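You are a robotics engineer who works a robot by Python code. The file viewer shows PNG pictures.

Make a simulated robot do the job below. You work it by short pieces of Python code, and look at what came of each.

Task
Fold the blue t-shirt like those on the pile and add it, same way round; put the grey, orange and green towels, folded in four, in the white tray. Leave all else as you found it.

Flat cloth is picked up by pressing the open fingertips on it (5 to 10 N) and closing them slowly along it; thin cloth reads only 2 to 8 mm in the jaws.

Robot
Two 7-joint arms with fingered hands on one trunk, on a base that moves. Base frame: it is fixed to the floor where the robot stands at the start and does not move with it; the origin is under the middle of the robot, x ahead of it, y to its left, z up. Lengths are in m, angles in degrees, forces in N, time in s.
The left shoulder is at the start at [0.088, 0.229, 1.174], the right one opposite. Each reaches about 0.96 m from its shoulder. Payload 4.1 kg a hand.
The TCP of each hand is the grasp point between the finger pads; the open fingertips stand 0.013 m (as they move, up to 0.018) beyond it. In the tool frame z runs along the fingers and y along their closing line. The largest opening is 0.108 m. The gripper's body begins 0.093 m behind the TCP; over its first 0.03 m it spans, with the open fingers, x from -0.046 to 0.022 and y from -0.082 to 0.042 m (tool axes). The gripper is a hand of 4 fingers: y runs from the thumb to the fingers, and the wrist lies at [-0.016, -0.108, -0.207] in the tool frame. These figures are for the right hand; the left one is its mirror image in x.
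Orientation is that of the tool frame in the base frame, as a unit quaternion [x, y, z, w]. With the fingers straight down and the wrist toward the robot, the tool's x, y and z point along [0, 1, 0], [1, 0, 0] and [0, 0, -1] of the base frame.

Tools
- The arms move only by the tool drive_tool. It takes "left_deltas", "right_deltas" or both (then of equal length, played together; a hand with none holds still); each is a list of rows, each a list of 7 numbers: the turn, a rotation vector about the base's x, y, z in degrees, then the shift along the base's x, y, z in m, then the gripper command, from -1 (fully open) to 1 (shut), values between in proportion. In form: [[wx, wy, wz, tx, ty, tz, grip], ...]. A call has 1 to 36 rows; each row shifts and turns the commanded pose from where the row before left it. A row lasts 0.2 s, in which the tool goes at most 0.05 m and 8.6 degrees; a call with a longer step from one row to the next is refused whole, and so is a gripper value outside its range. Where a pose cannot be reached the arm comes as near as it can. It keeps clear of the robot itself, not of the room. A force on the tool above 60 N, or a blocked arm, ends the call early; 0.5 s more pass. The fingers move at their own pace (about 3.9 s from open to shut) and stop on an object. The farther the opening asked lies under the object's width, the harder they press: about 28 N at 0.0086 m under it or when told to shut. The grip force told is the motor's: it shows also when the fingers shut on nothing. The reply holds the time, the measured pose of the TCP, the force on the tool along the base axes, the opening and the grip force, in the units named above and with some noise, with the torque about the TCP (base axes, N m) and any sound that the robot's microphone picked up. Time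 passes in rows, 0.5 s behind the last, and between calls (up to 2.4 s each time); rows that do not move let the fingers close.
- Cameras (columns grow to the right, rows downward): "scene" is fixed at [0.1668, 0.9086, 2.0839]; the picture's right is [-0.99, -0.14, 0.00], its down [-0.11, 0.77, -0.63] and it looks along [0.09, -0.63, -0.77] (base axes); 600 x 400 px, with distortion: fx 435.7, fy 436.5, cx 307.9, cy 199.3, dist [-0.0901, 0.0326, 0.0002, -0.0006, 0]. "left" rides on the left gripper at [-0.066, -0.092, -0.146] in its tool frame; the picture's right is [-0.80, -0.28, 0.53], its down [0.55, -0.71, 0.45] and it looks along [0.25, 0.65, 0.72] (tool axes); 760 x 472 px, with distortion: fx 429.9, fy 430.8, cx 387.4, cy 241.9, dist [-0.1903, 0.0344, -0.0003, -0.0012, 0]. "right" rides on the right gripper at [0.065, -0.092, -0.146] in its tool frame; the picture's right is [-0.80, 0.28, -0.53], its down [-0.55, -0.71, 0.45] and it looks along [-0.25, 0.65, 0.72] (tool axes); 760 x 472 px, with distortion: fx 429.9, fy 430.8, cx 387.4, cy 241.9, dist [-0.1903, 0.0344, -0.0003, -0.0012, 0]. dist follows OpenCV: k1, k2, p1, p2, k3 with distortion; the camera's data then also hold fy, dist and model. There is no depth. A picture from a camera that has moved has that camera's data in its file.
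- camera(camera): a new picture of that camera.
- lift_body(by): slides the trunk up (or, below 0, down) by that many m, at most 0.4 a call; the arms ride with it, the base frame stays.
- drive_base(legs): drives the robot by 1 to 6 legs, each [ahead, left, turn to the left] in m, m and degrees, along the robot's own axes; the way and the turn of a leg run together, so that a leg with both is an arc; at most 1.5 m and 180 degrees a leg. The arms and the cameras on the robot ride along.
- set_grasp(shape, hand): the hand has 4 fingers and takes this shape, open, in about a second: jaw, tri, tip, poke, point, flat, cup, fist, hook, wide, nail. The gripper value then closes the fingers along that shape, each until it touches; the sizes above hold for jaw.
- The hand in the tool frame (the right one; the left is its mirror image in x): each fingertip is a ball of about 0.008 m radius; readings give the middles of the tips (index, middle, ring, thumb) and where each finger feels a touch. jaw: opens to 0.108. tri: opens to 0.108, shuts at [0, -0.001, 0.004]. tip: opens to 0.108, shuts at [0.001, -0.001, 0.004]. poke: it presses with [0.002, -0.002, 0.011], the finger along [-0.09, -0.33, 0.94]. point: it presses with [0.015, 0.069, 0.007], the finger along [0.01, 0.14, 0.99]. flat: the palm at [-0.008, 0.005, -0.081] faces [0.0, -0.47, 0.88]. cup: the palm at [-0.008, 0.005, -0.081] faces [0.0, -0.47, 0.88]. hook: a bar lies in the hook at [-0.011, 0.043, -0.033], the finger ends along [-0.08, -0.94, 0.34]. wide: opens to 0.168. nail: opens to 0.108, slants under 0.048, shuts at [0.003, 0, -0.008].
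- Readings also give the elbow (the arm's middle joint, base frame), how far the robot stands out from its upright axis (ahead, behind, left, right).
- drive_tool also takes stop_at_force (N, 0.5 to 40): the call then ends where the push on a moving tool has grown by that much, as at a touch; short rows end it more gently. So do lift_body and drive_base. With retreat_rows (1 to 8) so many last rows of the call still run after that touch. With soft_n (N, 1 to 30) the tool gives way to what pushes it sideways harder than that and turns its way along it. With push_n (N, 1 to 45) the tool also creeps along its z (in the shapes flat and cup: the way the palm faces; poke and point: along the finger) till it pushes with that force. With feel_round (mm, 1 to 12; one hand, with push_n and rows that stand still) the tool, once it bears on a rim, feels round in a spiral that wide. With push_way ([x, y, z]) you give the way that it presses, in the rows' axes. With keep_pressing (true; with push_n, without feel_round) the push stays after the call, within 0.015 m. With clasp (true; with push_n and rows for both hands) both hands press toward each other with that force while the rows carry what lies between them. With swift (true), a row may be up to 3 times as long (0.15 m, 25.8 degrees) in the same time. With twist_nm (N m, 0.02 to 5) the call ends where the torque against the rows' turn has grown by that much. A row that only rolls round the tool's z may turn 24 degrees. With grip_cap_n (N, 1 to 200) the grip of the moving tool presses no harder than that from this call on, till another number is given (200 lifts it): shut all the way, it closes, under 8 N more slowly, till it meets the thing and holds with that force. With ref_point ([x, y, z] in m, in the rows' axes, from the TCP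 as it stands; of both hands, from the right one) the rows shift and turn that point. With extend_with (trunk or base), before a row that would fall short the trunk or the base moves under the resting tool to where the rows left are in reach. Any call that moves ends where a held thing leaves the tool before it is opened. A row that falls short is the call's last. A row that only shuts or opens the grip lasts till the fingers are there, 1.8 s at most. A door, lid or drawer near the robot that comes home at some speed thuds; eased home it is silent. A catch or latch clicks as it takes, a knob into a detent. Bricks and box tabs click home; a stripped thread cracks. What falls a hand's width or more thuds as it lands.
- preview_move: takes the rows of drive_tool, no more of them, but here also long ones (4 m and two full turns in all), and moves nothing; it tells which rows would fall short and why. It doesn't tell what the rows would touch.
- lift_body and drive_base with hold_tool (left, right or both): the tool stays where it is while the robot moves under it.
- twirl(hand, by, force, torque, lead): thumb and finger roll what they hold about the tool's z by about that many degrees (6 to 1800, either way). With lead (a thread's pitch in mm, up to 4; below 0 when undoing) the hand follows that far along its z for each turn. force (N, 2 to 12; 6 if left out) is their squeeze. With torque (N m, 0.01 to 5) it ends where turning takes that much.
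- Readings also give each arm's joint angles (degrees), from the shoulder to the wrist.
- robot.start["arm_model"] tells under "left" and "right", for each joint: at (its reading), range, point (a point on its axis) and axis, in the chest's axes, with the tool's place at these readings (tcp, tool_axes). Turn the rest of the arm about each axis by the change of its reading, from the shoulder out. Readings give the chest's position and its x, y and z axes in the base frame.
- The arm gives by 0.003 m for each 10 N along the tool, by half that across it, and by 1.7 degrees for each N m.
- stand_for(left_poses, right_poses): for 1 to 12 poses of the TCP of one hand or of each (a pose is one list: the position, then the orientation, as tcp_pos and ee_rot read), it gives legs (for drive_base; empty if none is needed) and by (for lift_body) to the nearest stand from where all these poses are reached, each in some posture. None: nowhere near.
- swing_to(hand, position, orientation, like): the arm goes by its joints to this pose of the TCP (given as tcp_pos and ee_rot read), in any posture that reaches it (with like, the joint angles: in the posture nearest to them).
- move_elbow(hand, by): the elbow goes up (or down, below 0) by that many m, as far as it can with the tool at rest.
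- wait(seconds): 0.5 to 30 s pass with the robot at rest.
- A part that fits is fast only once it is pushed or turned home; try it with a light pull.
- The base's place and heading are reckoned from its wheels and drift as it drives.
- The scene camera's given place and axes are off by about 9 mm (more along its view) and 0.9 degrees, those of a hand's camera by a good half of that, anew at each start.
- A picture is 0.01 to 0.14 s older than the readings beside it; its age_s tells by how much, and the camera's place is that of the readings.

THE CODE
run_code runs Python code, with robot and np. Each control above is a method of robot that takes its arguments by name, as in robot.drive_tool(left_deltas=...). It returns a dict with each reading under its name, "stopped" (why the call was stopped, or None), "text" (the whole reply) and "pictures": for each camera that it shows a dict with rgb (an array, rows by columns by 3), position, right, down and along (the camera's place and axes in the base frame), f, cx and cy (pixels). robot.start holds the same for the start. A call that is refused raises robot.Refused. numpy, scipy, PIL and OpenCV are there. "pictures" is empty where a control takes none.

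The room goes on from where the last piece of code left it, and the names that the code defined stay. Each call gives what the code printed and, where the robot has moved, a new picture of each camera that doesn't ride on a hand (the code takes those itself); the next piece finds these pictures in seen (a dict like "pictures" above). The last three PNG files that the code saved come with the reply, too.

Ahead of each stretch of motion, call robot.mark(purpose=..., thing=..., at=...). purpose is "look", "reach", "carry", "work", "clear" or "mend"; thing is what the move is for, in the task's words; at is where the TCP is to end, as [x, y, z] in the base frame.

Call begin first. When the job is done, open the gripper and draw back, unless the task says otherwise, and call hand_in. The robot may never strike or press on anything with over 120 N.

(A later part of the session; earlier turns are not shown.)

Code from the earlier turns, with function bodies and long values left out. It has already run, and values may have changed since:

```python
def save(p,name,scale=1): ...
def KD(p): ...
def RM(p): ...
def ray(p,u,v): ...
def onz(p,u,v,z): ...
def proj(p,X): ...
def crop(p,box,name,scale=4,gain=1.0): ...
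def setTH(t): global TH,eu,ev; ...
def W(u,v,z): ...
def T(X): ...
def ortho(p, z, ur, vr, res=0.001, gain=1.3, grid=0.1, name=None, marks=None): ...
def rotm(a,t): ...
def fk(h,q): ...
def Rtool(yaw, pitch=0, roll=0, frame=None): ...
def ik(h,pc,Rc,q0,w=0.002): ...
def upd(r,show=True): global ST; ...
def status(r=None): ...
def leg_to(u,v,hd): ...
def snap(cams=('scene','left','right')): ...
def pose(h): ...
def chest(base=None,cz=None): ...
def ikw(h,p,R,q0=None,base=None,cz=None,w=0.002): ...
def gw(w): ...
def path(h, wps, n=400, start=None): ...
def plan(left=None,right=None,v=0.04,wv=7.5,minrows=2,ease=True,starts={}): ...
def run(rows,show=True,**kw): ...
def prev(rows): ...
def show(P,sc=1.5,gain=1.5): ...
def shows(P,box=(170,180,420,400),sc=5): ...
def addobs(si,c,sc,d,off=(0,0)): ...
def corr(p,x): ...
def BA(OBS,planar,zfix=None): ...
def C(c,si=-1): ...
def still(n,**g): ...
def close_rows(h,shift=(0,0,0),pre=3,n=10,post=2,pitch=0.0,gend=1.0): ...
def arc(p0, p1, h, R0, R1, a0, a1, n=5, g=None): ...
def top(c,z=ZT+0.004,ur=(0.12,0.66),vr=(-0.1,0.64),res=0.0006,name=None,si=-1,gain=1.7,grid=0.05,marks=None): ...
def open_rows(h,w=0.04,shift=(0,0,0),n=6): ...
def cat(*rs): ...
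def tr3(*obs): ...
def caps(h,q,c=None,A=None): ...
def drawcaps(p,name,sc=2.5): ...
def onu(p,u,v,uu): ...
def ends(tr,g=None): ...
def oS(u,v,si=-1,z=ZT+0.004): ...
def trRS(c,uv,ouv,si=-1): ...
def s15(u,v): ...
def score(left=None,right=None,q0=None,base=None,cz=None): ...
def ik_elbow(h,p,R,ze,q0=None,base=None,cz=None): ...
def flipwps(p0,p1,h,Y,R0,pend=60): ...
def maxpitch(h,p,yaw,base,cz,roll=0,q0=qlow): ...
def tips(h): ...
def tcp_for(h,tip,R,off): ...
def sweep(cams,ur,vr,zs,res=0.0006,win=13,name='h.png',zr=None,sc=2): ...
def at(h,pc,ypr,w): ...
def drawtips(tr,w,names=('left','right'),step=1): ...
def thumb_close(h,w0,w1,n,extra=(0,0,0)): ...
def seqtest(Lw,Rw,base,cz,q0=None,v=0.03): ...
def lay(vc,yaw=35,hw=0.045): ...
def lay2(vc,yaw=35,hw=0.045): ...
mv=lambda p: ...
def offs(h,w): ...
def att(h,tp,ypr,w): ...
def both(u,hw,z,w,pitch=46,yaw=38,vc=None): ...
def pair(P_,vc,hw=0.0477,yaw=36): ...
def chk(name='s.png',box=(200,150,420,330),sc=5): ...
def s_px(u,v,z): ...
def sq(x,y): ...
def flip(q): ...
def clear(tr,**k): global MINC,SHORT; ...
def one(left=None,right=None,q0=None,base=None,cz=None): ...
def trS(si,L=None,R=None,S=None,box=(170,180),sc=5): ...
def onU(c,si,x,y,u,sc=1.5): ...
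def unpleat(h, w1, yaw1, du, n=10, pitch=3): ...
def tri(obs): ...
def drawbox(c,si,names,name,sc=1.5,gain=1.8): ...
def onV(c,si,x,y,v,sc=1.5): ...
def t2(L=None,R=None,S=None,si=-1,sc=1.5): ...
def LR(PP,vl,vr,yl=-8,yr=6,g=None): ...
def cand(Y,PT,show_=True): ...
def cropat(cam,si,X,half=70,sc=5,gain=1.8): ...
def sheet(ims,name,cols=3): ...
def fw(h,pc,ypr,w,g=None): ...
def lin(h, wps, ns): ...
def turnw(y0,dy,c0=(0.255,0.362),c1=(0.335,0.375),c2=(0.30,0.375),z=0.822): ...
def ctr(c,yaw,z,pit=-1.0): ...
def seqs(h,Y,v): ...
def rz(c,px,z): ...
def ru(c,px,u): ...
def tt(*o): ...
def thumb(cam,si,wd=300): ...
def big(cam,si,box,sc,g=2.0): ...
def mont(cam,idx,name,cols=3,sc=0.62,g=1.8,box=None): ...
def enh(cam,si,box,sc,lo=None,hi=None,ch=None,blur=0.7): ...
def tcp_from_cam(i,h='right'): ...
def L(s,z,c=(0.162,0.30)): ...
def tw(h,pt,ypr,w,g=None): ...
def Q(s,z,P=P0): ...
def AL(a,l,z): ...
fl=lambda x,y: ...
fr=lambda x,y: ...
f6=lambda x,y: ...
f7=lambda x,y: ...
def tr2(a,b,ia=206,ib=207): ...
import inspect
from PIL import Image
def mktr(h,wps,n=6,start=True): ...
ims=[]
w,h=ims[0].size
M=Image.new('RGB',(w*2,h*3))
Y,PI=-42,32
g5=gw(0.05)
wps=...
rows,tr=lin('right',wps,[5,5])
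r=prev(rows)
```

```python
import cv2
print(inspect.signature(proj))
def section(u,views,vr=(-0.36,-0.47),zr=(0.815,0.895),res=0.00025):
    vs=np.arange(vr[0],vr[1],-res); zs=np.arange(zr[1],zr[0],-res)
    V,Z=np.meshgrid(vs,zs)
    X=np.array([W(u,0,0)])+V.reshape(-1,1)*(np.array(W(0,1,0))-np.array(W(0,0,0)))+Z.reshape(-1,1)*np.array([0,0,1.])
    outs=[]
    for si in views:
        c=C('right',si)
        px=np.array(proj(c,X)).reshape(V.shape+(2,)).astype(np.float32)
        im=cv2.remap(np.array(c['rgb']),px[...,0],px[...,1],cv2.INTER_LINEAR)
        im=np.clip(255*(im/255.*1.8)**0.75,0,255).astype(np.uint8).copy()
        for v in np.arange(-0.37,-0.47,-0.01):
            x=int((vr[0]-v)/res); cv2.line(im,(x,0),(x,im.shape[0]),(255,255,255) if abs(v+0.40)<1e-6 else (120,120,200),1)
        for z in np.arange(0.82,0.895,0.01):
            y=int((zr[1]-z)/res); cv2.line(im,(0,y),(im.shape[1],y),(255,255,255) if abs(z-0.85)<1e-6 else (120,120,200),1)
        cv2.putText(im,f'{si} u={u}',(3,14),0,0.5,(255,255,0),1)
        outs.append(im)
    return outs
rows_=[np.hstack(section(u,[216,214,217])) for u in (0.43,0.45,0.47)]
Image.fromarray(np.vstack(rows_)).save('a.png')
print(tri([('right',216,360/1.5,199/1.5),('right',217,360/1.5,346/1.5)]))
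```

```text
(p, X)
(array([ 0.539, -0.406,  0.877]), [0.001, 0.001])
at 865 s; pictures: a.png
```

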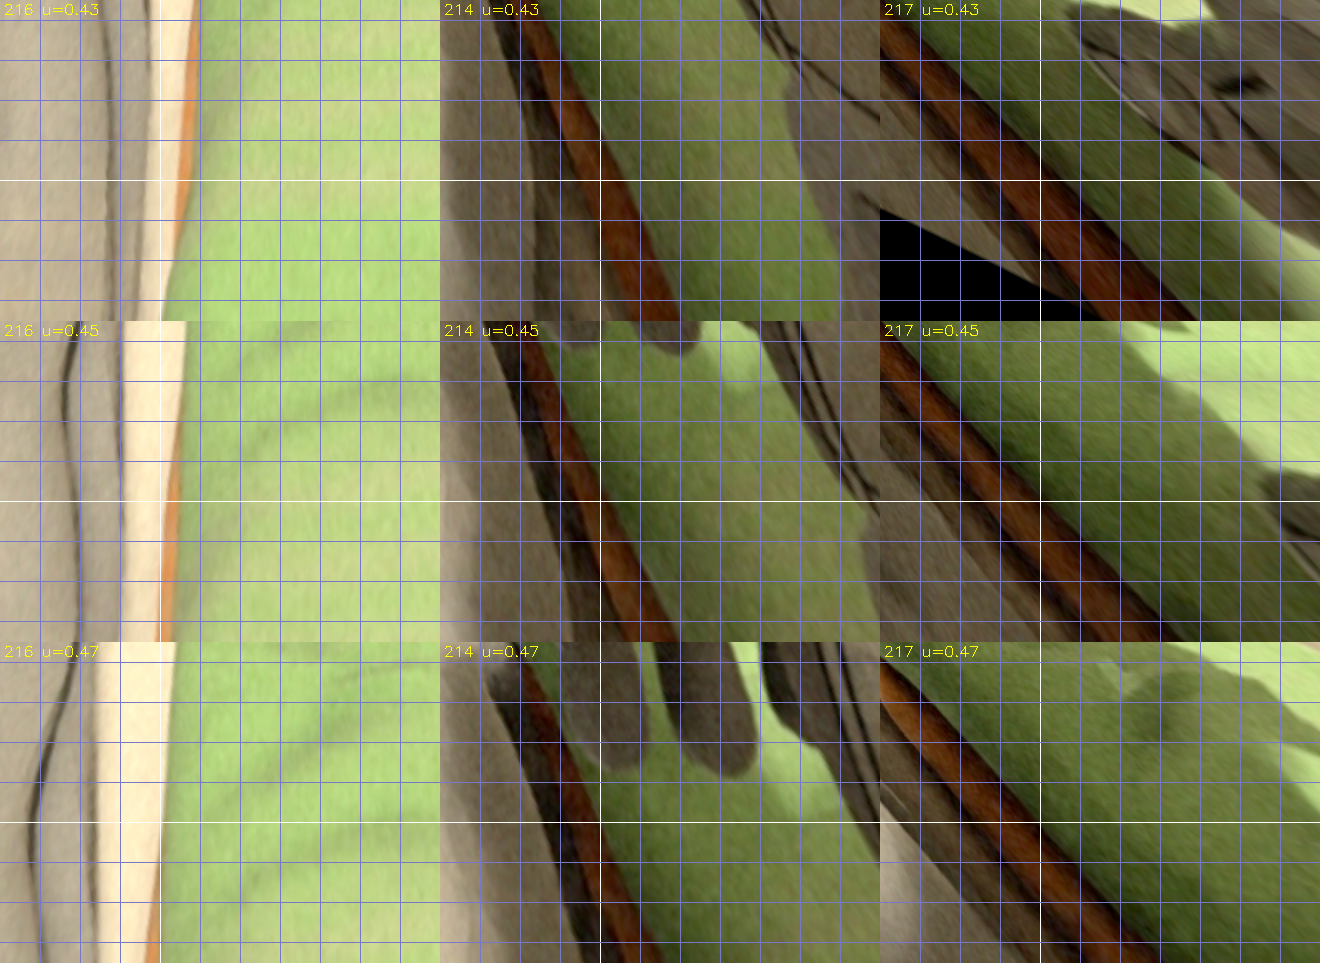

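```python
def tipsat(wp,w):
    p=np.array(W(*wp[0]));R=wp[1]
    s=w/0.108
    th=np.array([0.001-0.008*s,-0.009-0.052*s,0.003-0.001*s]); ix=np.array([0.009,0.008+0.053*s,0.004]); md=np.array([-0.01,0.008+0.054*s,0.004])
    return [np.round(T(p+R@o),4) for o in (ix,md,th)]
FC=np.array([0.467,-0.441])
keys=[(0.865,15,0.056),(0.864,19,0.040),(0.864,24,0.028),(0.866,29,0.016)]
for z,pi,w in keys:
    wp=fw('right',[FC[0],FC[1],z],(Y,pi,0),w); print(np.round(wp[0],4),tipsat(wp,w))
wps=[fw('right',[FC[0],FC[1],0.89],(Y,20,0),0.056),fw('right',[FC[0],FC[1],0.865],(Y,15,0),0.056)]
wps.append(wps[-1])
rows,tr=lin('right',wps,[3,4,1])
clear(tr); r=prev(rows)
if MINC>0.02 and 'every row' in r['text']:
    robot.mark(purpose='mend',thing='green towel',at=list(W(*wps[-1][0])))
    run(rows); print(tips('right'))
    P=snap(); big('right',len(SN)-1 if 'SN' in globals() else -1,(150,180,600,472),2.8,2.4).save('a.png')
```

```text
[ 0.441  -0.4171  0.8597] [array([ 0.4732, -0.434 ,  0.865 ]), array([ 0.4609, -0.4485,  0.8651]), array([ 0.4135, -0.3966,  0.848 ])]
[ 0.4469 -0.4225  0.8588] [array([ 0.4733, -0.4341,  0.864 ]), array([ 0.4609, -0.4485,  0.8642]), array([ 0.4264, -0.4066,  0.8471])]
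[ 0.4514 -0.4265  0.8589] [array([ 0.4734, -0.4342,  0.8641]), array([ 0.4609, -0.4485,  0.8642]), array([ 0.4363, -0.4143,  0.8473])]
[ 0.4557 -0.4304  0.862 ] [array([ 0.4735, -0.4343,  0.8662]), array([ 0.4609, -0.4485,  0.8662]), array([ 0.4458, -0.4217,  0.8514])]
n 9 short {} {('right', 'shelf'): ((0.026), 'wrist', 7)} {'right': array([  61.,   57.,  -60.,   86., -151.,   82.,  -93.])}
8 rows; every row is in reach
right fingertips at the last pose, as now bent (base frame): [[0.581, -0.27, 0.863], [0.573, -0.286, 0.864], [0.565, -0.303, 0.868], [0.518, -0.254, 0.848]]
t=867.4 stopped=None
 L uvz=[0.1768 0.1695 1.0212] w=0.0801 gf=0.0 F=[-1.5 -1.5 -1.6] q=[  82   93  -71  139 -116   52 -120] elb=[-0.09  0.54  1.27]
 R uvz=[ 0.4424 -0.4172  0.859 ] w=0.0558 gf=0.1 F=[-1.1  2.2  0.9] q=[  62   57  -61   87 -151   82  -93] elb=[ 0.07 -0.54  1.11]
 base uv=[-0.304 -0.046] hd=17.6 chest z=1.156
[array([ 0.4744, -0.4357,  0.8649]), array([ 0.4623, -0.4483,  0.8637]), array([ 0.4489, -0.4615,  0.8681]), array([ 0.4147, -0.3967,  0.8467])]
snap 218
at 867 s; pictures: scene, a.png
```

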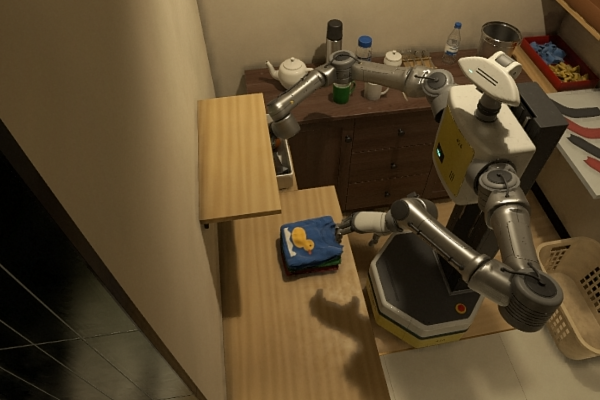

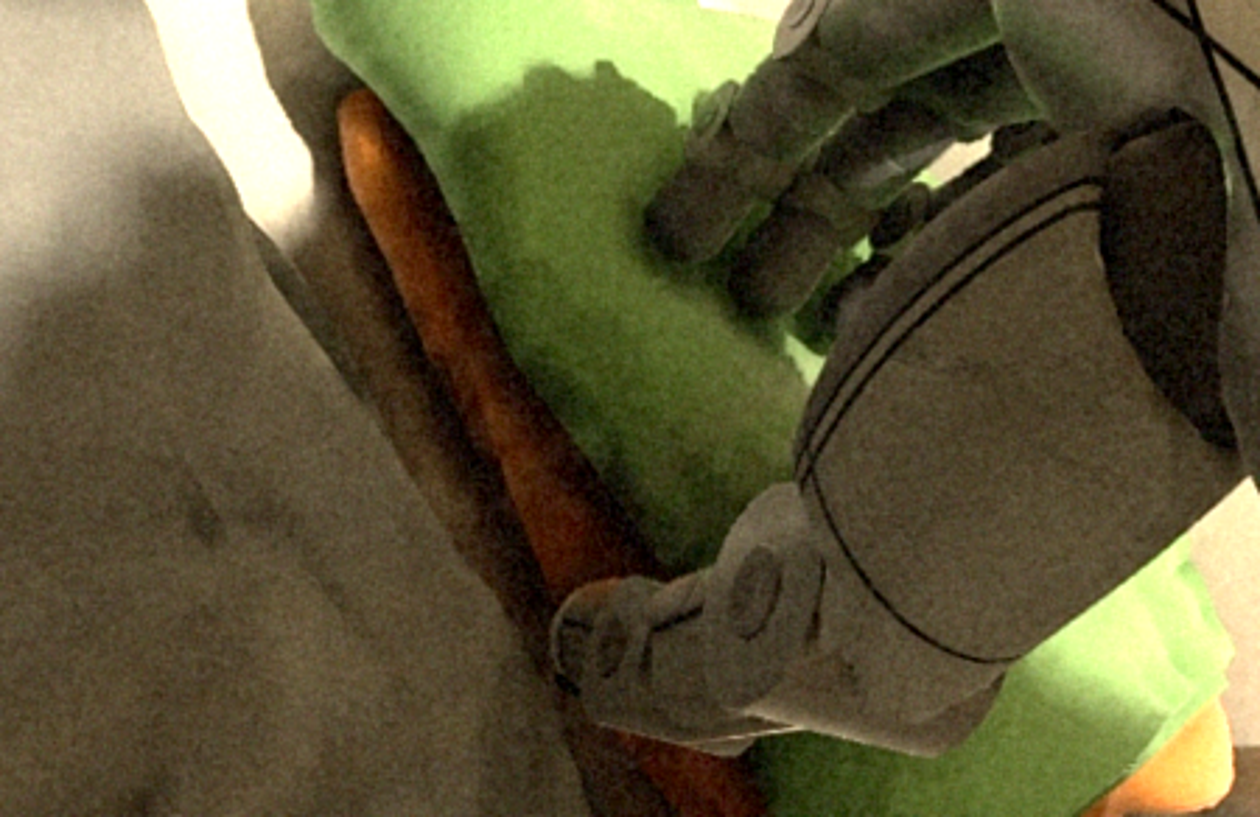

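```python
wps=[fw('right',[FC[0],FC[1],0.864],(Y,19,0),0.040),fw('right',[FC[0],FC[1],0.864],(Y,23,0),0.028)]
rows,tr=lin('right',wps,[4,3])
clear(tr); r=prev(rows)
if MINC>0.02 and 'every row' in r['text']:
    run(rows,grip_cap_n=14); print(tips('right'))
    P=snap(); big('right',-1,(150,180,600,472),2.8,2.4).save('a.png')
```

```text
n 8 short {} {('right', 'shelf'): ((0.025), 'wrist', 0), ('right', 'trayF'): ((0.05), 'palm', 7)} {'right': array([  61.,   57.,  -63.,   88., -160.,   83.,  -88.])}
7 rows; every row is in reach
right fingertips at the last pose, as now bent (base frame): [[0.594, -0.277, 0.87], [0.587, -0.294, 0.87], [0.578, -0.31, 0.874], [0.529, -0.26, 0.843]]
t=869.3 stopped=None
 L uvz=[0.1768 0.1696 1.0212] w=0.0801 gf=0.1 F=[-1.5 -1.4 -1.6] q=[  82   93  -71  139 -116   52 -120] elb=[-0.09  0.54  1.27]
 R uvz=[ 0.4515 -0.4267  0.86  ] w=0.0214 gf=2.0 F=[-1.1  1.6  0. ] q=[  61   57  -63   89 -160   83  -88] elb=[ 0.07 -0.54  1.1 ]
 base uv=[-0.304 -0.046] hd=17.6 chest z=1.156
[array([ 0.4692, -0.4314,  0.8626]), array([ 0.4583, -0.4473,  0.8637]), array([ 0.4441, -0.4576,  0.8651]), array([ 0.4431, -0.4185,  0.8527])]
snap 219
at 869 s; pictures: scene, a.png
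```

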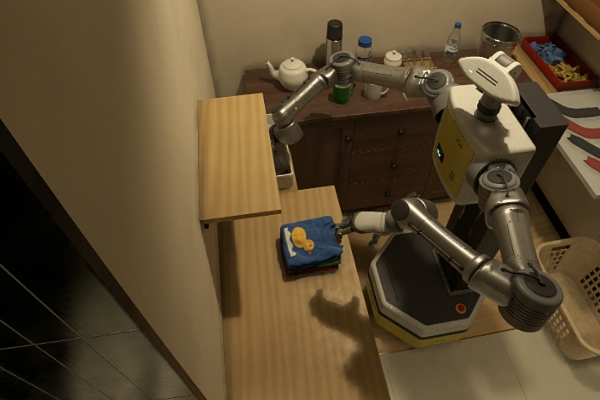

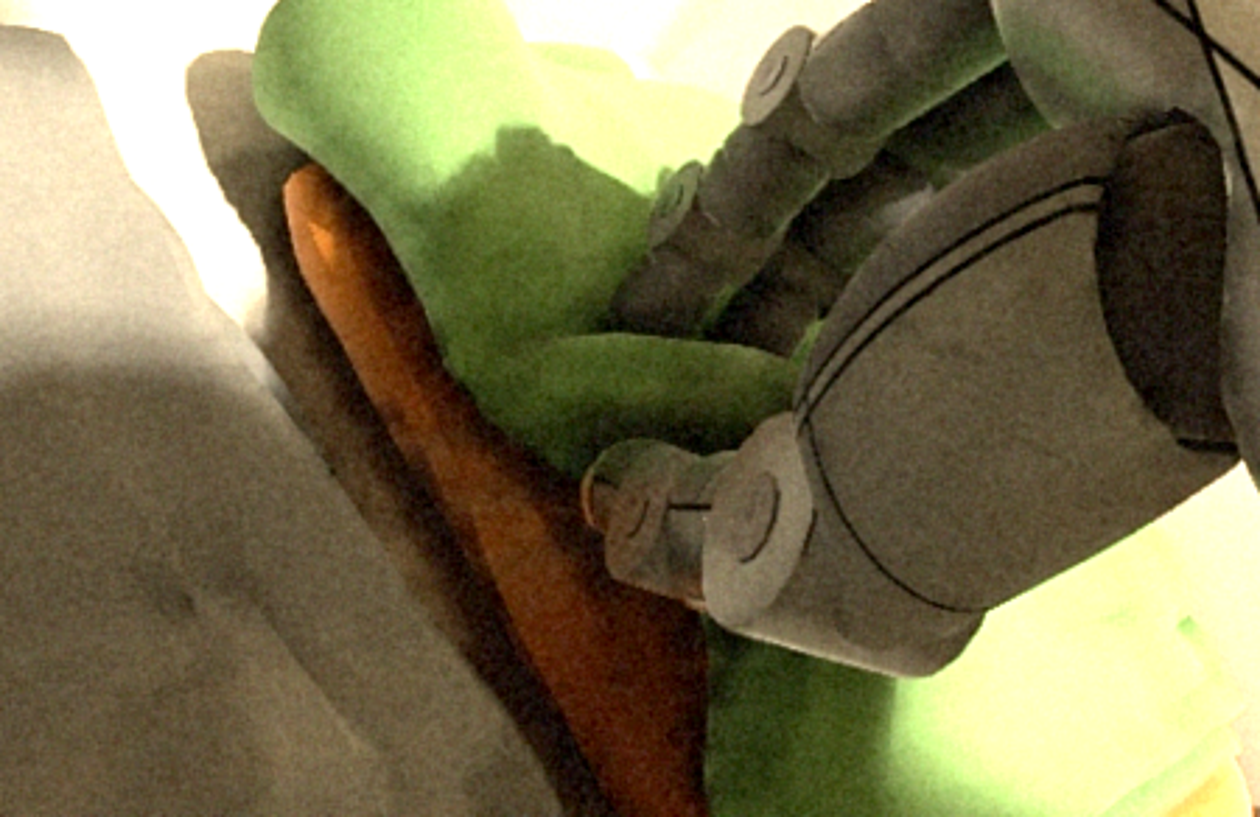

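```python
p0=T(pose('right')[0])
wps=[([0.4535,-0.4285,0.8595],Rtool(Y,26,0),1.0),([0.4535,-0.4285,0.8595],Rtool(Y,26,0),1.0),
     ([0.455,-0.418,0.885],Rtool(Y,30,0),1.0),([0.458,-0.395,0.905],Rtool(Y,33,0),1.0)]
rows,tr=lin('right',wps,[2,4,3,3])
clear(tr); r=prev(rows)
if MINC>0.02 and 'every row' in r['text']:
    robot.mark(purpose='mend',thing='green towel',at=list(W(0.458,-0.395,0.905)))
    run(rows,grip_cap_n=14); print(tips('right'))
    P=snap(); big('right',-1,(0,100,760,472),1.7,1.8).save('a.png'); big('left',-1,(490,0,760,100),4,1.8).save('b.png')
```

```text
n 13 short {} {('right', 'shelf'): ((0.043), 'wrist', 12), ('right', 'trayL'): ((0.057), 'cam', 6), ('right', 'trayF'): ((0.043), 'flange', 6)} {'right': array([  72.,   55.,  -77.,   92., -163.,   90.,  -78.])}
12 rows; every row is in reach
right fingertips at the last pose, as now bent (base frame): [[0.573, -0.237, 0.911], [0.567, -0.255, 0.912], [0.556, -0.269, 0.913], [0.545, -0.234, 0.895]]
t=872.3 stopped=None
 L uvz=[0.1769 0.1697 1.0211] w=0.0801 gf=0.0 F=[-0.4  0.6 -1.5] q=[  82   93  -71  139 -116   52 -120] elb=[-0.09  0.54  1.27]
 R uvz=[ 0.4573 -0.3946  0.9053] w=0.0104 gf=14.1 F=[ 3.  -1.3 -1.6] q=[  75   56  -81   93 -161   90  -76] elb=[ 0.1  -0.51  1.16]
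 base uv=[-0.304 -0.046] hd=17.6 chest z=1.155
[array([ 0.4725, -0.3974,  0.9087]), array([ 0.4601, -0.4116,  0.91  ]), array([ 0.4447, -0.4206,  0.9094]), array([ 0.4532, -0.39  ,  0.899 ])]
snap 220
at 873 s; pictures: scene, a.png, b.png
```

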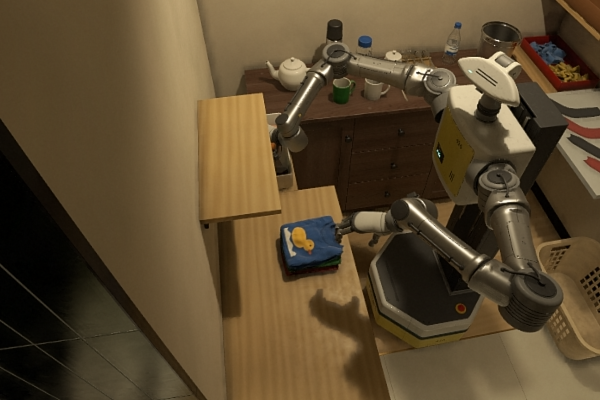

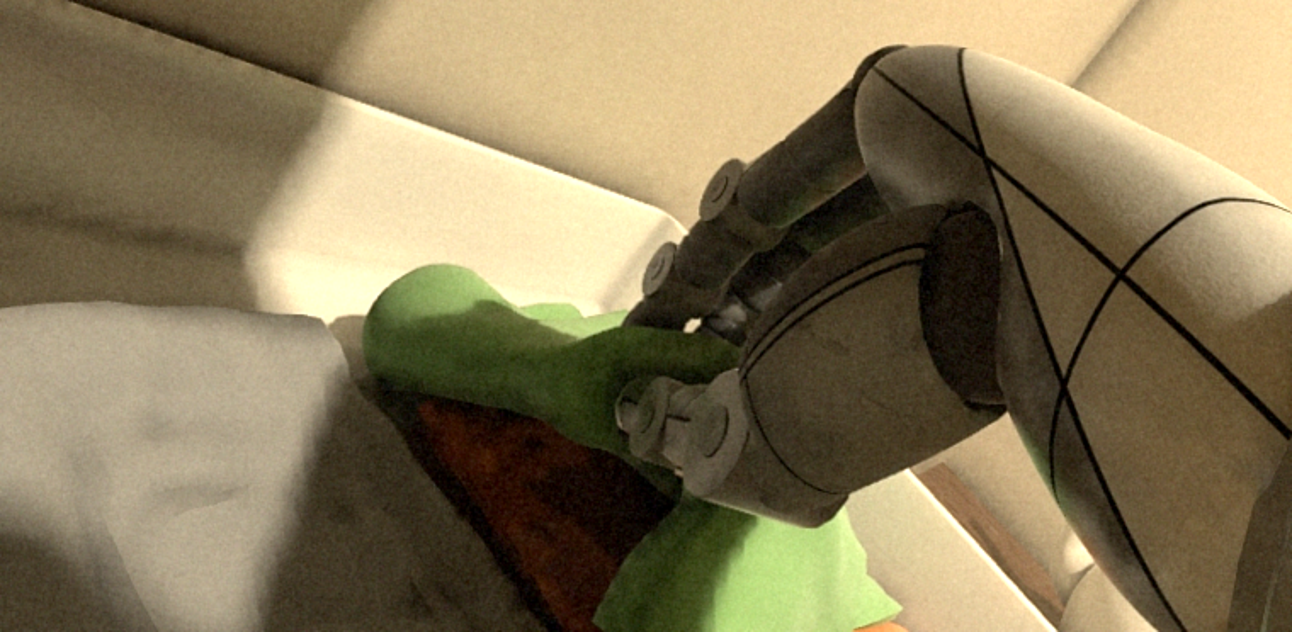

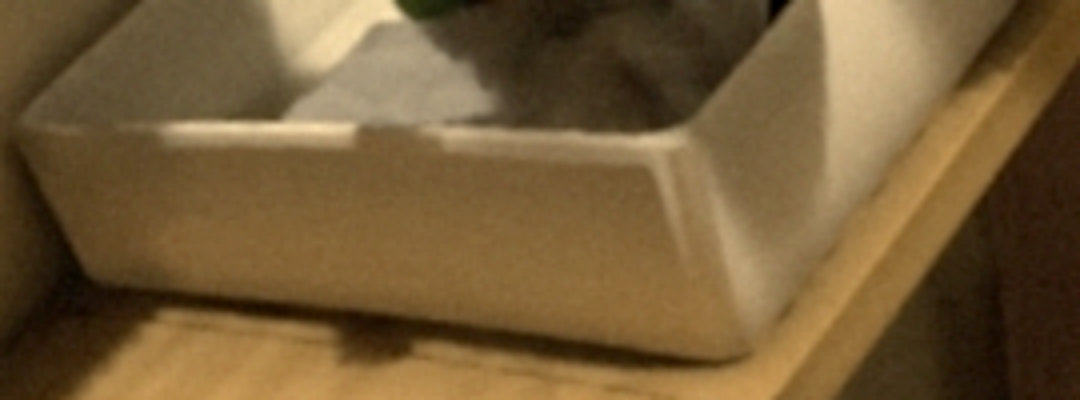

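```python
wps=[([0.464,-0.355,0.915],Rtool(Y,36,0),1.0),([0.471,-0.312,0.903],Rtool(Y,34,0),1.0),([0.475,-0.277,0.878],Rtool(Y,29,0),1.0)]
rows,tr=lin('right',wps,[3,3,3])
clear(tr); r=prev(rows)
if MINC>0.02 and 'every row' in r['text']:
    robot.mark(purpose='mend',thing='green towel',at=list(W(0.475,-0.277,0.878)))
    run(rows); print(tips('right'))
    P=snap(); big('right',-1,(0,100,760,472),1.7,1.8).save('a.png'); big('left',-1,(490,0,760,100),4,1.8).save('b.png')
```

```text
n 10 short {} {('right', 'shelf'): ((0.035), 'wrist', 8), ('right', 'brk2'): ((0.057), 'wrist', 8), ('right', 'trayL'): ((0.039), 'palm', 9)} {'right': array([  76.,   40.,  -79.,   82., -159.,   94.,  -76.])}
9 rows; every row is in reach
right fingertips at the last pose, as now bent (base frame): [[0.552, -0.118, 0.88], [0.545, -0.136, 0.881], [0.533, -0.15, 0.881], [0.531, -0.117, 0.873]]
t=875.6 stopped=None
 L uvz=[0.1768 0.1701 1.021 ] w=0.0801 gf=0.0 F=[-0.5 -1.1 -2.4] q=[  82   93  -71  139 -116   52 -120] elb=[-0.09  0.54  1.27]
 R uvz=[ 0.475  -0.2769  0.8777] w=0.0092 gf=13.8 F=[ 0.7  0.1 -0.1] q=[  87   39  -97   80 -147   88  -66] elb=[ 0.16 -0.4   1.19]
 base uv=[-0.304 -0.046] hd=17.6 chest z=1.156
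[array([ 0.4888, -0.2797,  0.8798]), array([ 0.4789, -0.2939,  0.8807]), array([ 0.4622, -0.3029,  0.8808]), array([ 0.4709, -0.2728,  0.872 ])]
snap 221
at 876 s; pictures: scene, a.png, b.png
```

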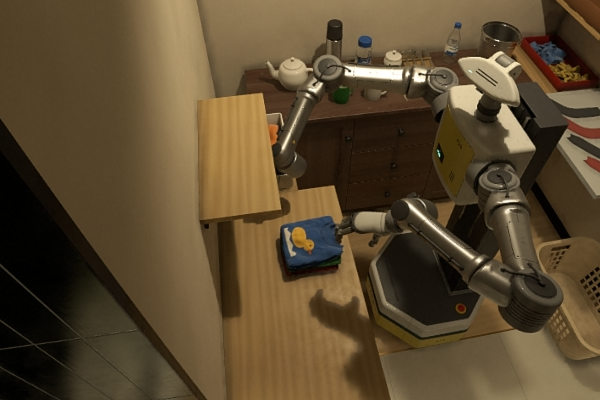

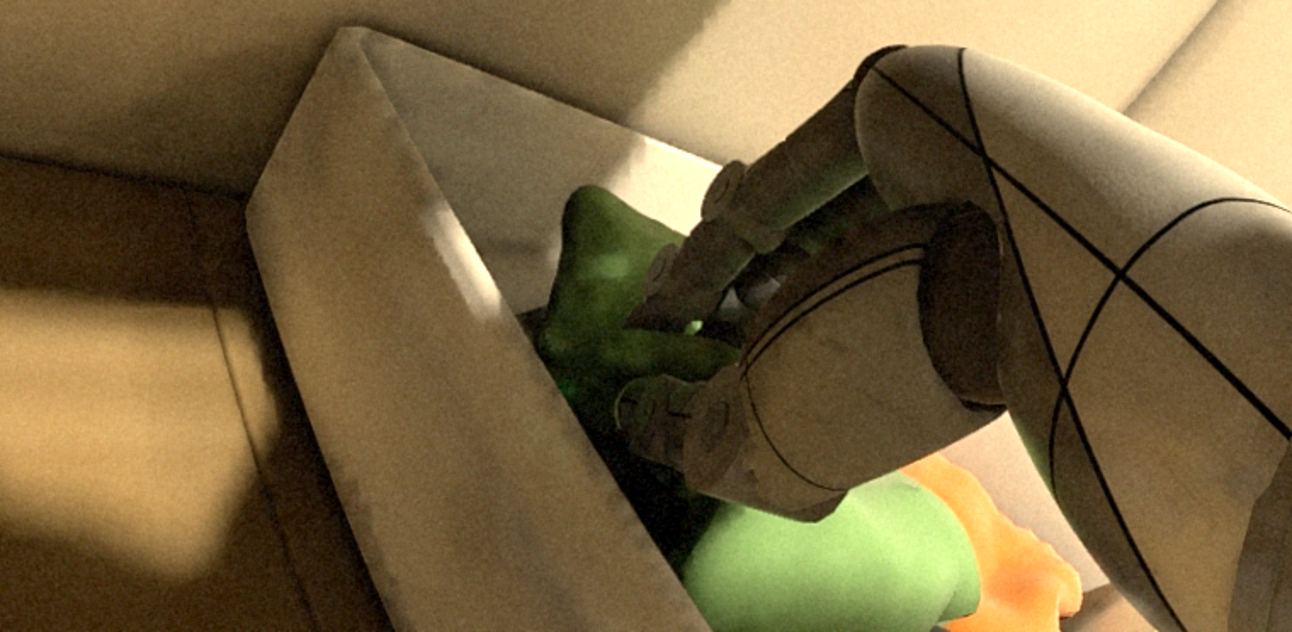

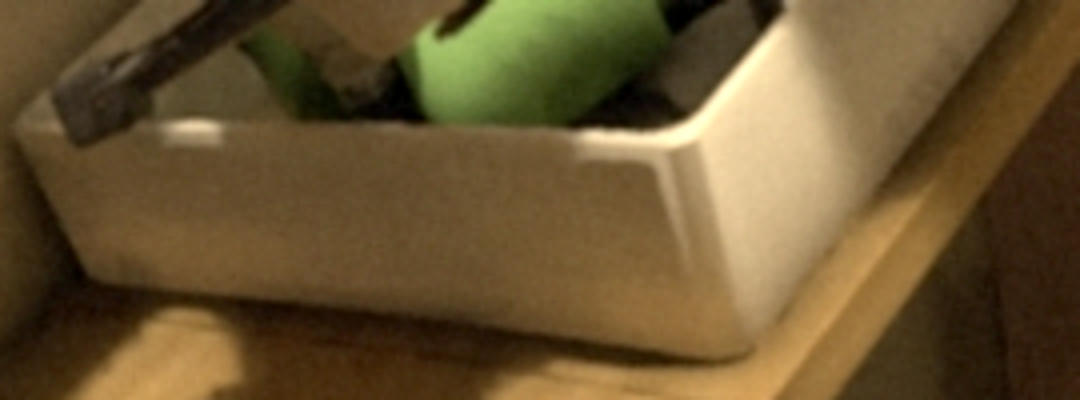

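```python
big('right',221,(360,330,680,472),4,1.6).save('a.png')
big('right',220,(300,330,620,472),4,1.6).save('b.png')
big('scene',221,(250,100,320,200),10,1.6).save('c.png')
for px in [(402,445),(410,470),(575,460),(572,420),(550,390),(520,378),(555,465),(348,210),(320,300),(635,445),(545,368)]:
    print(px,[np.round(rz(C('right',221),px,z),3) for z in (0.84,0.86,0.88)])
```

```text
(402, 445) [array([ 0.436, -0.287,  0.84 ]), array([ 0.431, -0.261,  0.86 ]), array([ 0.426, -0.234,  0.88 ])]
(410, 470) [array([ 0.425, -0.283,  0.84 ]), array([ 0.422, -0.257,  0.86 ]), array([ 0.418, -0.231,  0.88 ])]
(575, 460) [array([ 0.376, -0.443,  0.84 ]), array([ 0.38 , -0.391,  0.86 ]), array([ 0.385, -0.338,  0.88 ])]
(572, 420) [array([ 0.398, -0.495,  0.84 ]), array([ 0.399, -0.434,  0.86 ]), array([ 0.4  , -0.373,  0.88 ])]
(550, 390) [array([ 0.428, -0.5  ,  0.84 ]), array([ 0.424, -0.439,  0.86 ]), array([ 0.421, -0.377,  0.88 ])]
(520, 378) [array([ 0.448, -0.461,  0.84 ]), array([ 0.441, -0.406,  0.86 ]), array([ 0.434, -0.35 ,  0.88 ])]
(555, 465) [array([ 0.384, -0.409,  0.84 ]), array([ 0.387, -0.363,  0.86 ]), array([ 0.391, -0.316,  0.88 ])]
(348, 210) [array([ 0.634, -0.395,  0.84 ]), array([ 0.596, -0.35 ,  0.86 ]), array([ 0.558, -0.306,  0.88 ])]
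(320, 300) [array([ 0.525, -0.293,  0.84 ]), array([ 0.505, -0.266,  0.86 ]), array([ 0.485, -0.238,  0.88 ])]
(635, 445) [array([ 0.336, -0.6  ,  0.84 ]), array([ 0.347, -0.521,  0.86 ]), array([ 0.359, -0.443,  0.88 ])]
(545, 368) [array([ 0.448, -0.531,  0.84 ]), array([ 0.441, -0.464,  0.86 ]), array([ 0.434, -0.397,  0.88 ])]
at 876 s; pictures: a.png, b.png, c.png
```

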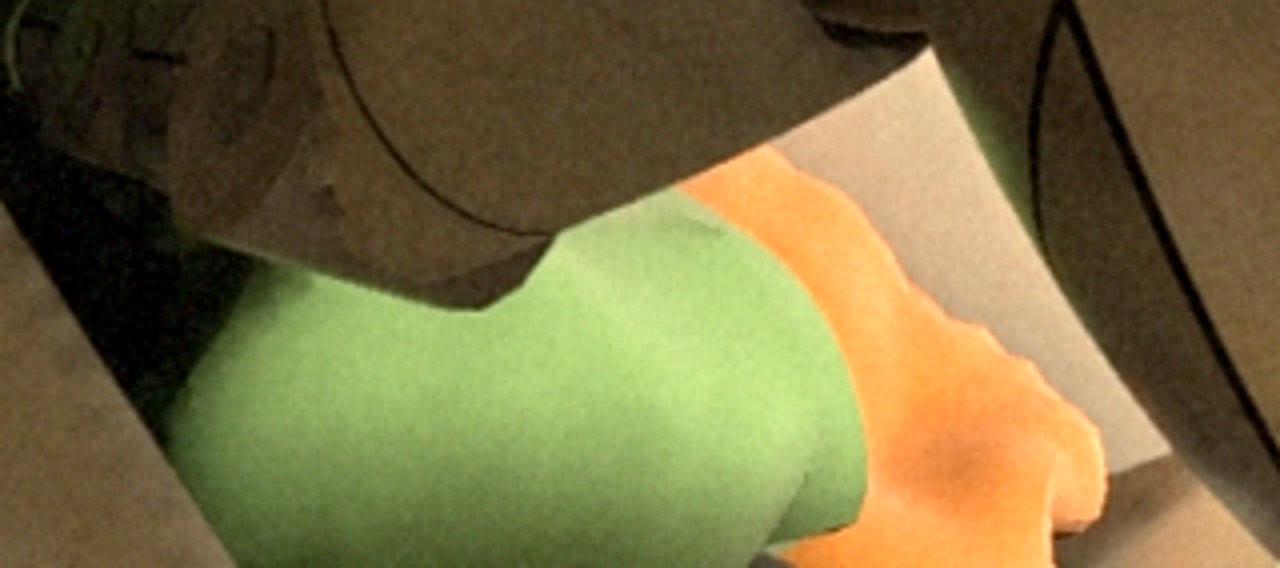

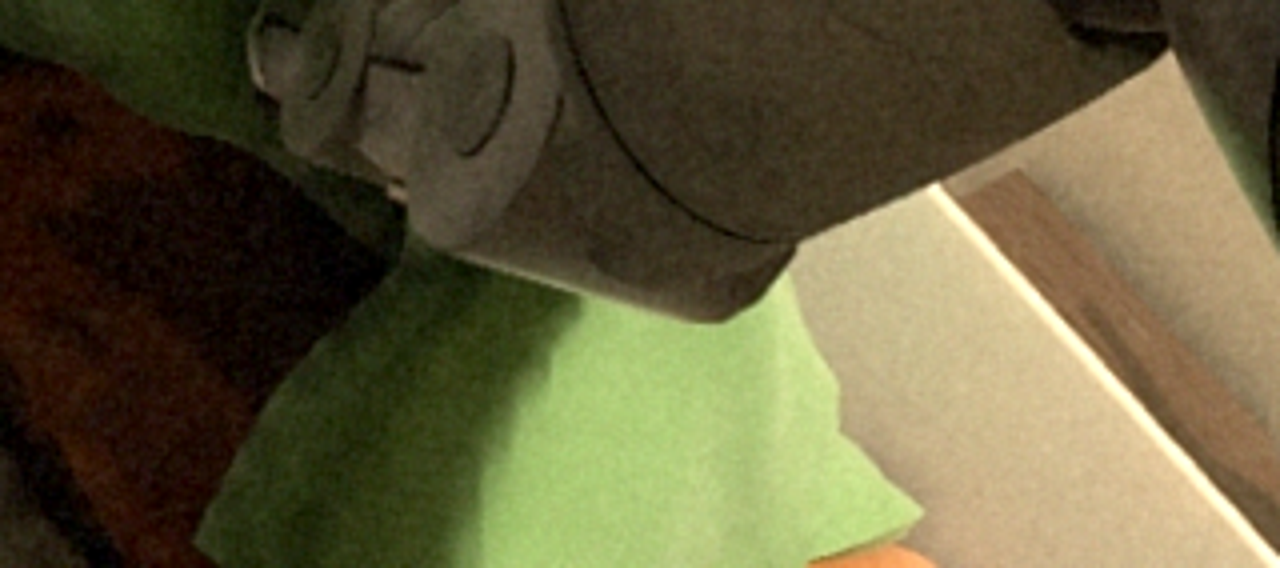

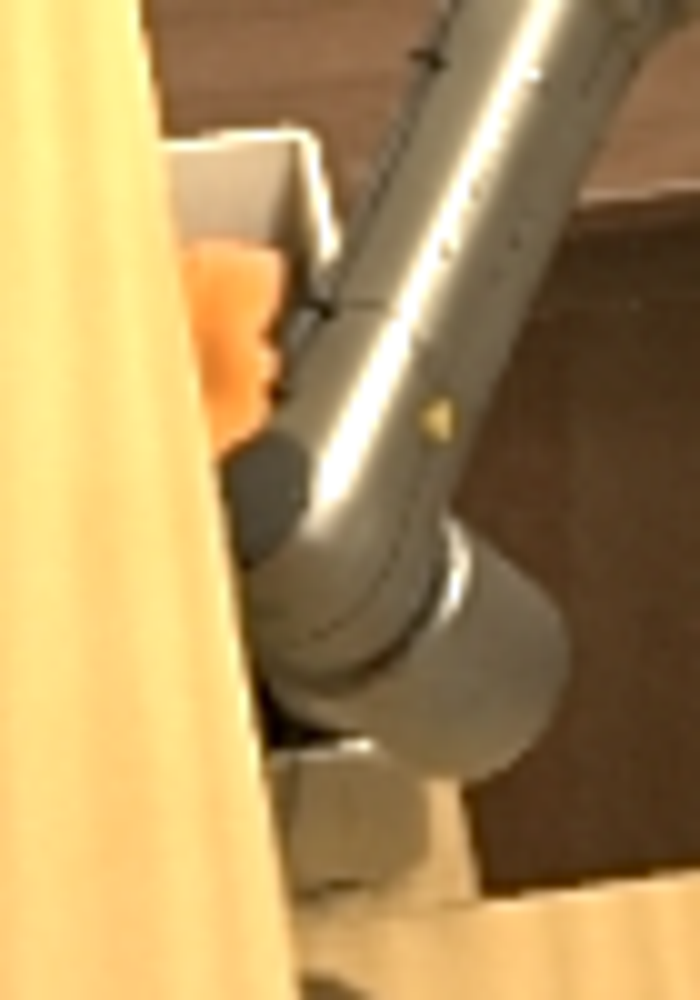

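```python
for (u,v,z) in [(0.46,-0.30,0.95),(0.45,-0.31,0.98),(0.42,-0.30,0.98),(0.42,-0.30,1.02)]:
  for ypr in [(-42,40,0),(-42,50,0),(-60,45,0),(-70,50,0),(-42,45,-25),(-42,45,25)]:
    t={'right':mktr('right',[((u,v,z),ypr)],n=8)}
    print((u,v,z),ypr,end=' ');clear(t)
print(np.round(Rtool(0,0,20),3)); print([np.round(T(np.array(W(0,0,0))+Rtool(-42,45,r)[:,0]),2) for r in (-25,0,25)])
```

```text
(0.46, -0.3, 0.95) (-42, 40, 0) n 8 short {} {('right', 'shelf'): ((0.032), 'wrist', 3), ('right', 'trayL'): ((0.045), 'fing', 0)} {'right': array([  93.,   43., -100.,   90., -152.,   97.,  -63.])}
(0.46, -0.3, 0.95) (-42, 50, 0) n 8 short {} {('right', 'shelf'): ((0.038), 'wrist', 0), ('right', 'trayL'): ((0.045), 'fing', 0)} {'right': array([  92.,   39., -105.,   90., -159.,  104.,  -58.])}
(0.46, -0.3, 0.95) (-60, 45, 0) n 8 short {} {('right', 'shelf'): ((0.017), 'wrist', 7), ('right', 'trayL'): ((0.045), 'fing', 0)} {'right': array([  91.,   32., -100.,   74., -148.,  110.,  -62.])}
(0.46, -0.3, 0.95) (-70, 50, 0) n 8 short {} {('right', 'shelf'): ((0.02), 'fore', 7), ('right', 'trayL'): ((0.045), 'fing', 0)} {'right': array([  92.,   24., -105.,   60., -143.,  114.,  -61.])}
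(0.46, -0.3, 0.95) (-42, 45, -25) n 8 short {} {('right', 'shelf'): ((0.021), 'fore', 7), ('right', 'trayL'): ((0.044), 'fing', 0), ('right', 'brk2b'): ((0.059), 'fing', 7)} {'right': array([  93.,   28., -104.,   67., -146.,  109.,  -78.])}
(0.46, -0.3, 0.95) (-42, 45, 25) n 8 short {} {('right', 'shelf'): ((0.041), 'wrist', 0), ('right', 'trayL'): ((0.046), 'fing', 0)} {'right': array([ 103.,   42., -126.,  102., -163.,   85.,  -25.])}
(0.45, -0.31, 0.98) (-42, 40, 0) n 8 short {} {('right', 'shelf'): ((0.026), 'wrist', 2), ('right', 'brk2'): ((0.041), 'palm', 7), ('right', 'trayL'): ((0.048), 'fing', 0)} {'right': array([  95.,   46., -100.,   94., -150.,   98.,  -64.])}
(0.45, -0.31, 0.98) (-42, 50, 0) n 8 short {} {('right', 'shelf'): ((0.036), 'wrist', 0), ('right', 'brk2'): ((0.049), 'palm', 7), ('right', 'trayL'): ((0.048), 'fing', 0)} {'right': array([  95.,   42., -104.,   95., -158.,  105.,  -59.])}
(0.45, -0.31, 0.98) (-60, 45, 0) n 8 short {} {('right', 'shelf'): ((-0.001), 'wrist', 7), ('right', 'brk2'): ((0.035), 'palm', 7), ('right', 'trayL'): ((0.048), 'fing', 0)} {'right': array([  94.,   36., -100.,   79., -147.,  112.,  -62.])}
(0.45, -0.31, 0.98) (-70, 50, 0) n 8 short {} {('right', 'shelf'): ((0.0), 'fore', 7), ('right', 'brk2'): ((0.037), 'palm', 7), ('right', 'trayL'): ((0.048), 'fing', 0)} {'right': array([  97.,   27., -110.,   65., -137.,  114.,  -59.])}
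(0.45, -0.31, 0.98) (-42, 45, -25) n 8 short {} {('right', 'shelf'): ((-0.004), 'wrist', 7), ('right', 'brk2'): ((0.032), 'palm', 7), ('right', 'trayL'): ((0.047), 'fing', 0)} {'right': array([  96.,   31., -104.,   73., -144.,  111.,  -79.])}
(0.45, -0.31, 0.98) (-42, 45, 25) n 8 short {} {('right', 'shelf'): ((0.039), 'wrist', 0), ('right', 'trayL'): ((0.049), 'fing', 0)} {'right': array([ 106.,   47., -124.,  107., -163.,   85.,  -28.])}
(0.42, -0.3, 0.98) (-42, 40, 0) n 8 short {} {('right', 'shelf'): ((0.033), 'wrist', 0), ('right', 'brk2'): ((0.051), 'palm', 7), ('right', 'trayL'): ((0.047), 'fing', 0)} {'right': array([  96.,   46., -100.,  100., -149.,  103.,  -61.])}
(0.42, -0.3, 0.98) (-42, 50, 0) n 8 short {} {('right', 'shelf'): ((0.038), 'wrist', 0), ('right', 'trayL'): ((0.047), 'fing', 0)} {'right': array([  95.,   43., -105.,  100., -157.,  110.,  -57.])}
(0.42, -0.3, 0.98) (-60, 45, 0) n 8 short {} {('right', 'shelf'): ((0.023), 'wrist', 7), ('right', 'brk2'): ((0.046), 'palm', 7), ('right', 'trayL'): ((0.047), 'fing', 0)} {'right': array([  97.,   35., -104.,   84., -141.,  114.,  -56.])}
(0.42, -0.3, 0.98) (-70, 50, 0) n 8 short {} {('right', 'shelf'): ((0.013), 'wrist', 7), ('right', 'brk2'): ((0.046), 'palm', 7), ('right', 'trayL'): ((0.047), 'fing', 0)} {'right': array([ 102.,   25., -117.,   71., -127.,  114.,  -51.])}
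(0.42, -0.3, 0.98) (-42, 45, -25) n 8 short {} {('right', 'shelf'): ((0.015), 'wrist', 7), ('right', 'brk2'): ((0.039), 'palm', 7), ('right', 'trayL'): ((0.046), 'fing', 0)} {'right': array([  98.,   31., -107.,   79., -140.,  114.,  -73.])}
(0.42, -0.3, 0.98) (-42, 45, 25) n 8 short {} {('right', 'shelf'): ((0.041), 'wrist', 0), ('right', 'trayL'): ((0.048), 'fing', 0)} {'right': array([ 106.,   48., -123.,  112., -163.,   91.,  -28.])}
(0.42, -0.3, 1.02) (-42, 40, 0) n 8 short {} {('right', 'shelf'): ((0.006), 'palm', 7), ('right', 'brk2'): ((0.029), 'palm', 7), ('right', 'trayL'): ((0.05), 'fing', 0)} {'right': array([  99.,   49.,  -99.,  101., -147.,  103.,  -64.])}
(0.42, -0.3, 1.02) (-42, 50, 0) n 8 short {} {('right', 'shelf'): ((0.019), 'palm', 7), ('right', 'brk2'): ((0.036), 'fing', 7), ('right', 'trayL'): ((0.05), 'fing', 0)} {'right': array([  99.,   45., -103.,  102., -155.,  109.,  -60.])}
(0.42, -0.3, 1.02) (-60, 45, 0) n 8 short {} {('right', 'shelf'): ((0.008), 'palm', 7), ('right', 'brk2'): ((0.019), 'palm', 7), ('right', 'trayL'): ((0.05), 'fing', 0)} {'right': array([ 101.,   37., -104.,   86., -138.,  114.,  -59.])}
(0.42, -0.3, 1.02) (-70, 50, 0) n 8 short {} {('right', 'shelf'): ((-0.017), 'wrist', 7), ('right', 'brk2'): ((0.016), 'palm', 7), ('right', 'trayL'): ((0.05), 'fing', 0)} {'right': array([ 106.,   27., -118.,   73., -125.,  114.,  -53.])}
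(0.42, -0.3, 1.02) (-42, 45, -25) n 8 short {} {('right', 'shelf'): ((0.003), 'wrist', 7), ('right', 'brk2'): ((0.006), 'palm', 7), ('right', 'trayL'): ((0.049), 'fing', 0)} {'right': array([ 102.,   33., -108.,   80., -137.,  114.,  -75.])}
(0.42, -0.3, 1.02) (-42, 45, 25) n 8 short {} {('right', 'shelf'): ((0.026), 'fing', 7), ('right', 'trayL'): ((0.051), 'fing', 0)} {'right': array([ 105.,   54., -115.,  115., -163.,   91.,  -36.])}
[[-0.284  0.953 -0.103]
 [ 0.896  0.302  0.326]
 [ 0.342  0.    -0.94 ]]
[array([ 0.83,  0.47, -0.3 ]), array([0.67, 0.74, 0.  ]), array([0.38, 0.87, 0.3 ])]
at 876 s; pictures: none, as the robot has not moved
```

```python
wps=[([0.470,-0.29,0.912],Rtool(-42,38,-7),1.0),([0.458,-0.305,0.948],Rtool(-41,46,-15),1.0)]
rows,tr=lin('right',wps,[3,4])
clear(tr); r=prev(rows)
if MINC>0.02 and 'every row' in r['text']:
    robot.mark(purpose='mend',thing='green towel',at=list(W(0.458,-0.305,0.948)))
    run(rows); print(tips('right'))
    P=snap(); big('right',-1,(0,100,760,472),1.7,1.8).save('a.png'); big('left',-1,(490,0,760,100),4,1.8).save('b.png')
```

```text
n 8 short {} {('right', 'shelf'): ((0.034), 'wrist', 1), ('right', 'brk2'): ((0.058), 'wrist', 0), ('right', 'trayL'): ((0.039), 'fing', 0)} {'right': array([  93.,   34., -104.,   79., -150.,  106.,  -70.])}
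7 rows; every row is in reach
right fingertips at the last pose, as now bent (base frame): [[0.543, -0.152, 0.953], [0.534, -0.167, 0.956], [0.519, -0.178, 0.958], [0.526, -0.151, 0.941]]
t=878.0 stopped=None
 L uvz=[0.1769 0.1703 1.0209] w=0.0801 gf=0.1 F=[-1.1 -0.3 -1.1] q=[  82   93  -71  139 -116   52 -120] elb=[-0.09  0.54  1.27]
 R uvz=[ 0.4584 -0.3056  0.9487] w=0.0090 gf=13.8 F=[ 3.5  0.1 -3.4] q=[  99   31 -114   79 -141  102  -63] elb=[ 0.16 -0.33  1.24]
 base uv=[-0.304 -0.046] hd=17.6 chest z=1.156
[array([ 0.473 , -0.3088,  0.953 ]), array([ 0.4592, -0.3209,  0.9577]), array([ 0.4413, -0.327 ,  0.9587]), array([ 0.4555, -0.3019,  0.942 ])]
snap 222
at 878 s; pictures: scene, a.png, b.png
```

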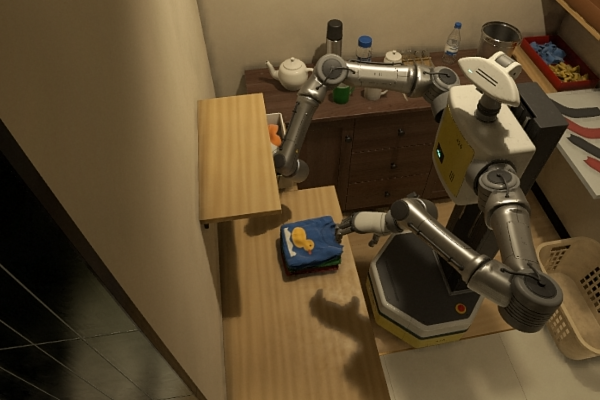

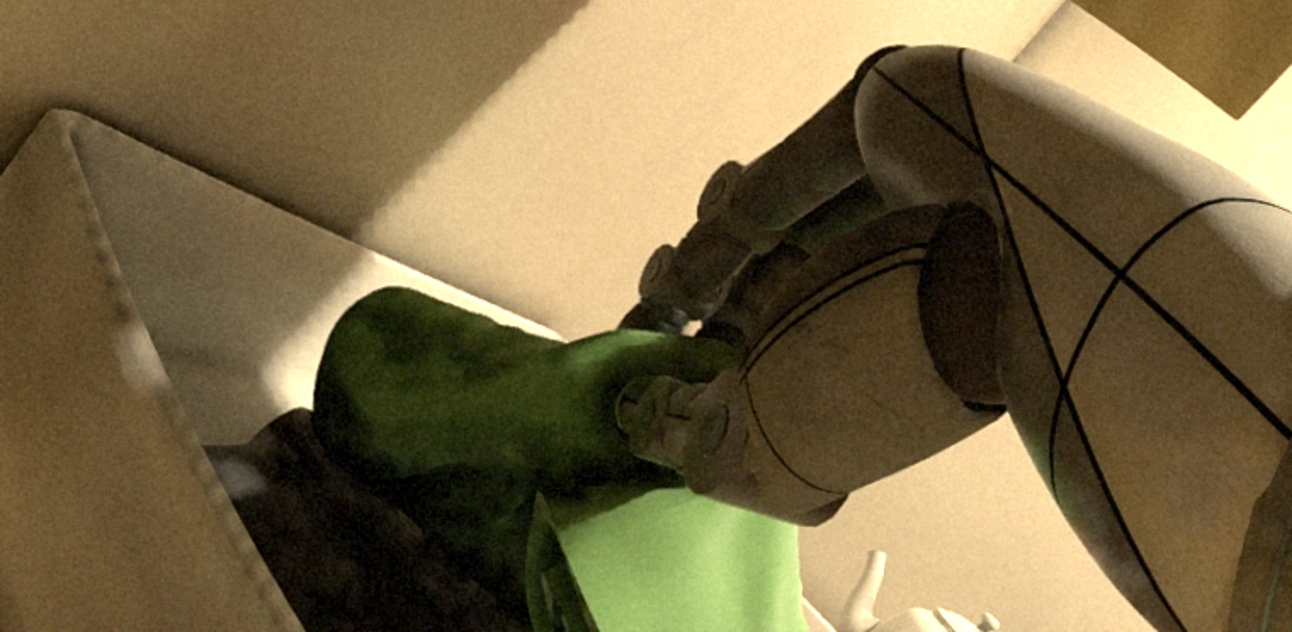

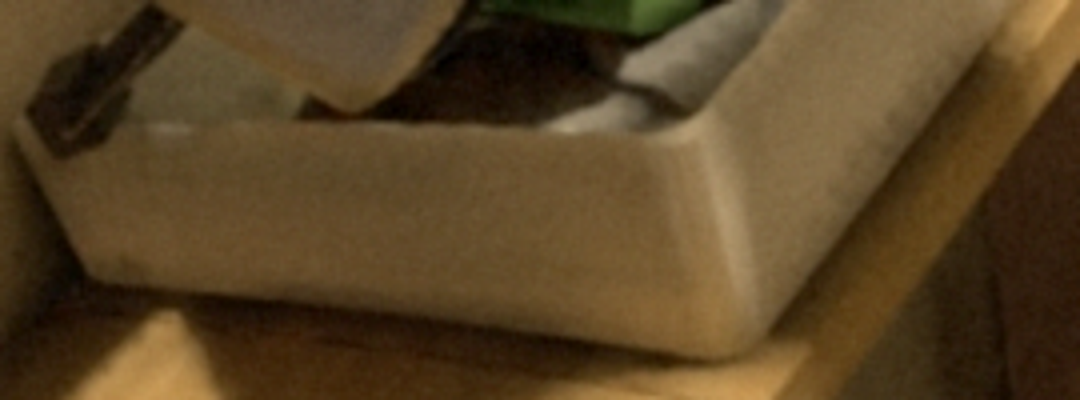

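```python
pl,Rl=pose('left')[:2]
cL=C('left',222); print(T(cL['position']), np.round(T(np.array(W(0,0,0))+np.array(cL['along'])),2))
cR=C('right',222); print(T(cR['position']))
from scipy.optimize import least_squares
s=least_squares(lambda x:(Rtool(*x)-Rl).ravel(),[0,30,0]); print(s.x)
def camat(h,uvz,R):
    c=dict(C(h,222)); p0,R0=pose(h)[:2]
    D=R@R0.T; c['position']=np.array(W(*uvz))+D@(np.array(c['position'])-p0)
    for k in ('right','down','along'): c[k]=D@np.array(c[k])
    return c
tg=np.array([W(0.43,-0.32,0.90),W(0.45,-0.32,0.96),W(0.35,-0.5,0.85)])
for dy,dp in ((0,0),(-20,0),(-20,10),(-30,10),(-10,15),(-30,0)):
    R=Rtool(s.x[0]+dy,s.x[1]+dp,s.x[2]); c=camat('left',T(pl),R); print(dy,dp,np.round(T(c['position']),3),np.round(proj(c,tg)).tolist())
big('right',222,(230,330,520,472),4.4,2.6).save('a.png')
big('scene',222,(250,100,320,200),10,1.6).save('c.png')
```

```text
[0.0413 0.1482 1.1443] [ 0.82 -0.04 -0.57]
[ 0.4094 -0.1287  0.968 ]
[-20.1505  11.8688  -0.5498]
0 0 [0.041 0.148 1.144] [[619.0, -19.0], [590.0, -59.0], [741.0, -53.0]]
-20 0 [0.042 0.196 1.144] [[491.0, 31.0], [460.0, -0.0], [585.0, -12.0]]
-20 10 [0.027 0.209 1.122] [[523.0, 82.0], [493.0, 52.0], [616.0, 41.0]]
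-30 10 [0.036 0.234 1.122] [[469.0, 112.0], [439.0, 85.0], [552.0, 69.0]]
-10 15 [0.015 0.186 1.109] [[597.0, 80.0], [567.0, 47.0], [700.0, 42.0]]
-30 0 [0.048 0.219 1.144] [[435.0, 61.0], [404.0, 34.0], [519.0, 14.0]]
at 878 s; pictures: a.png, c.png
```

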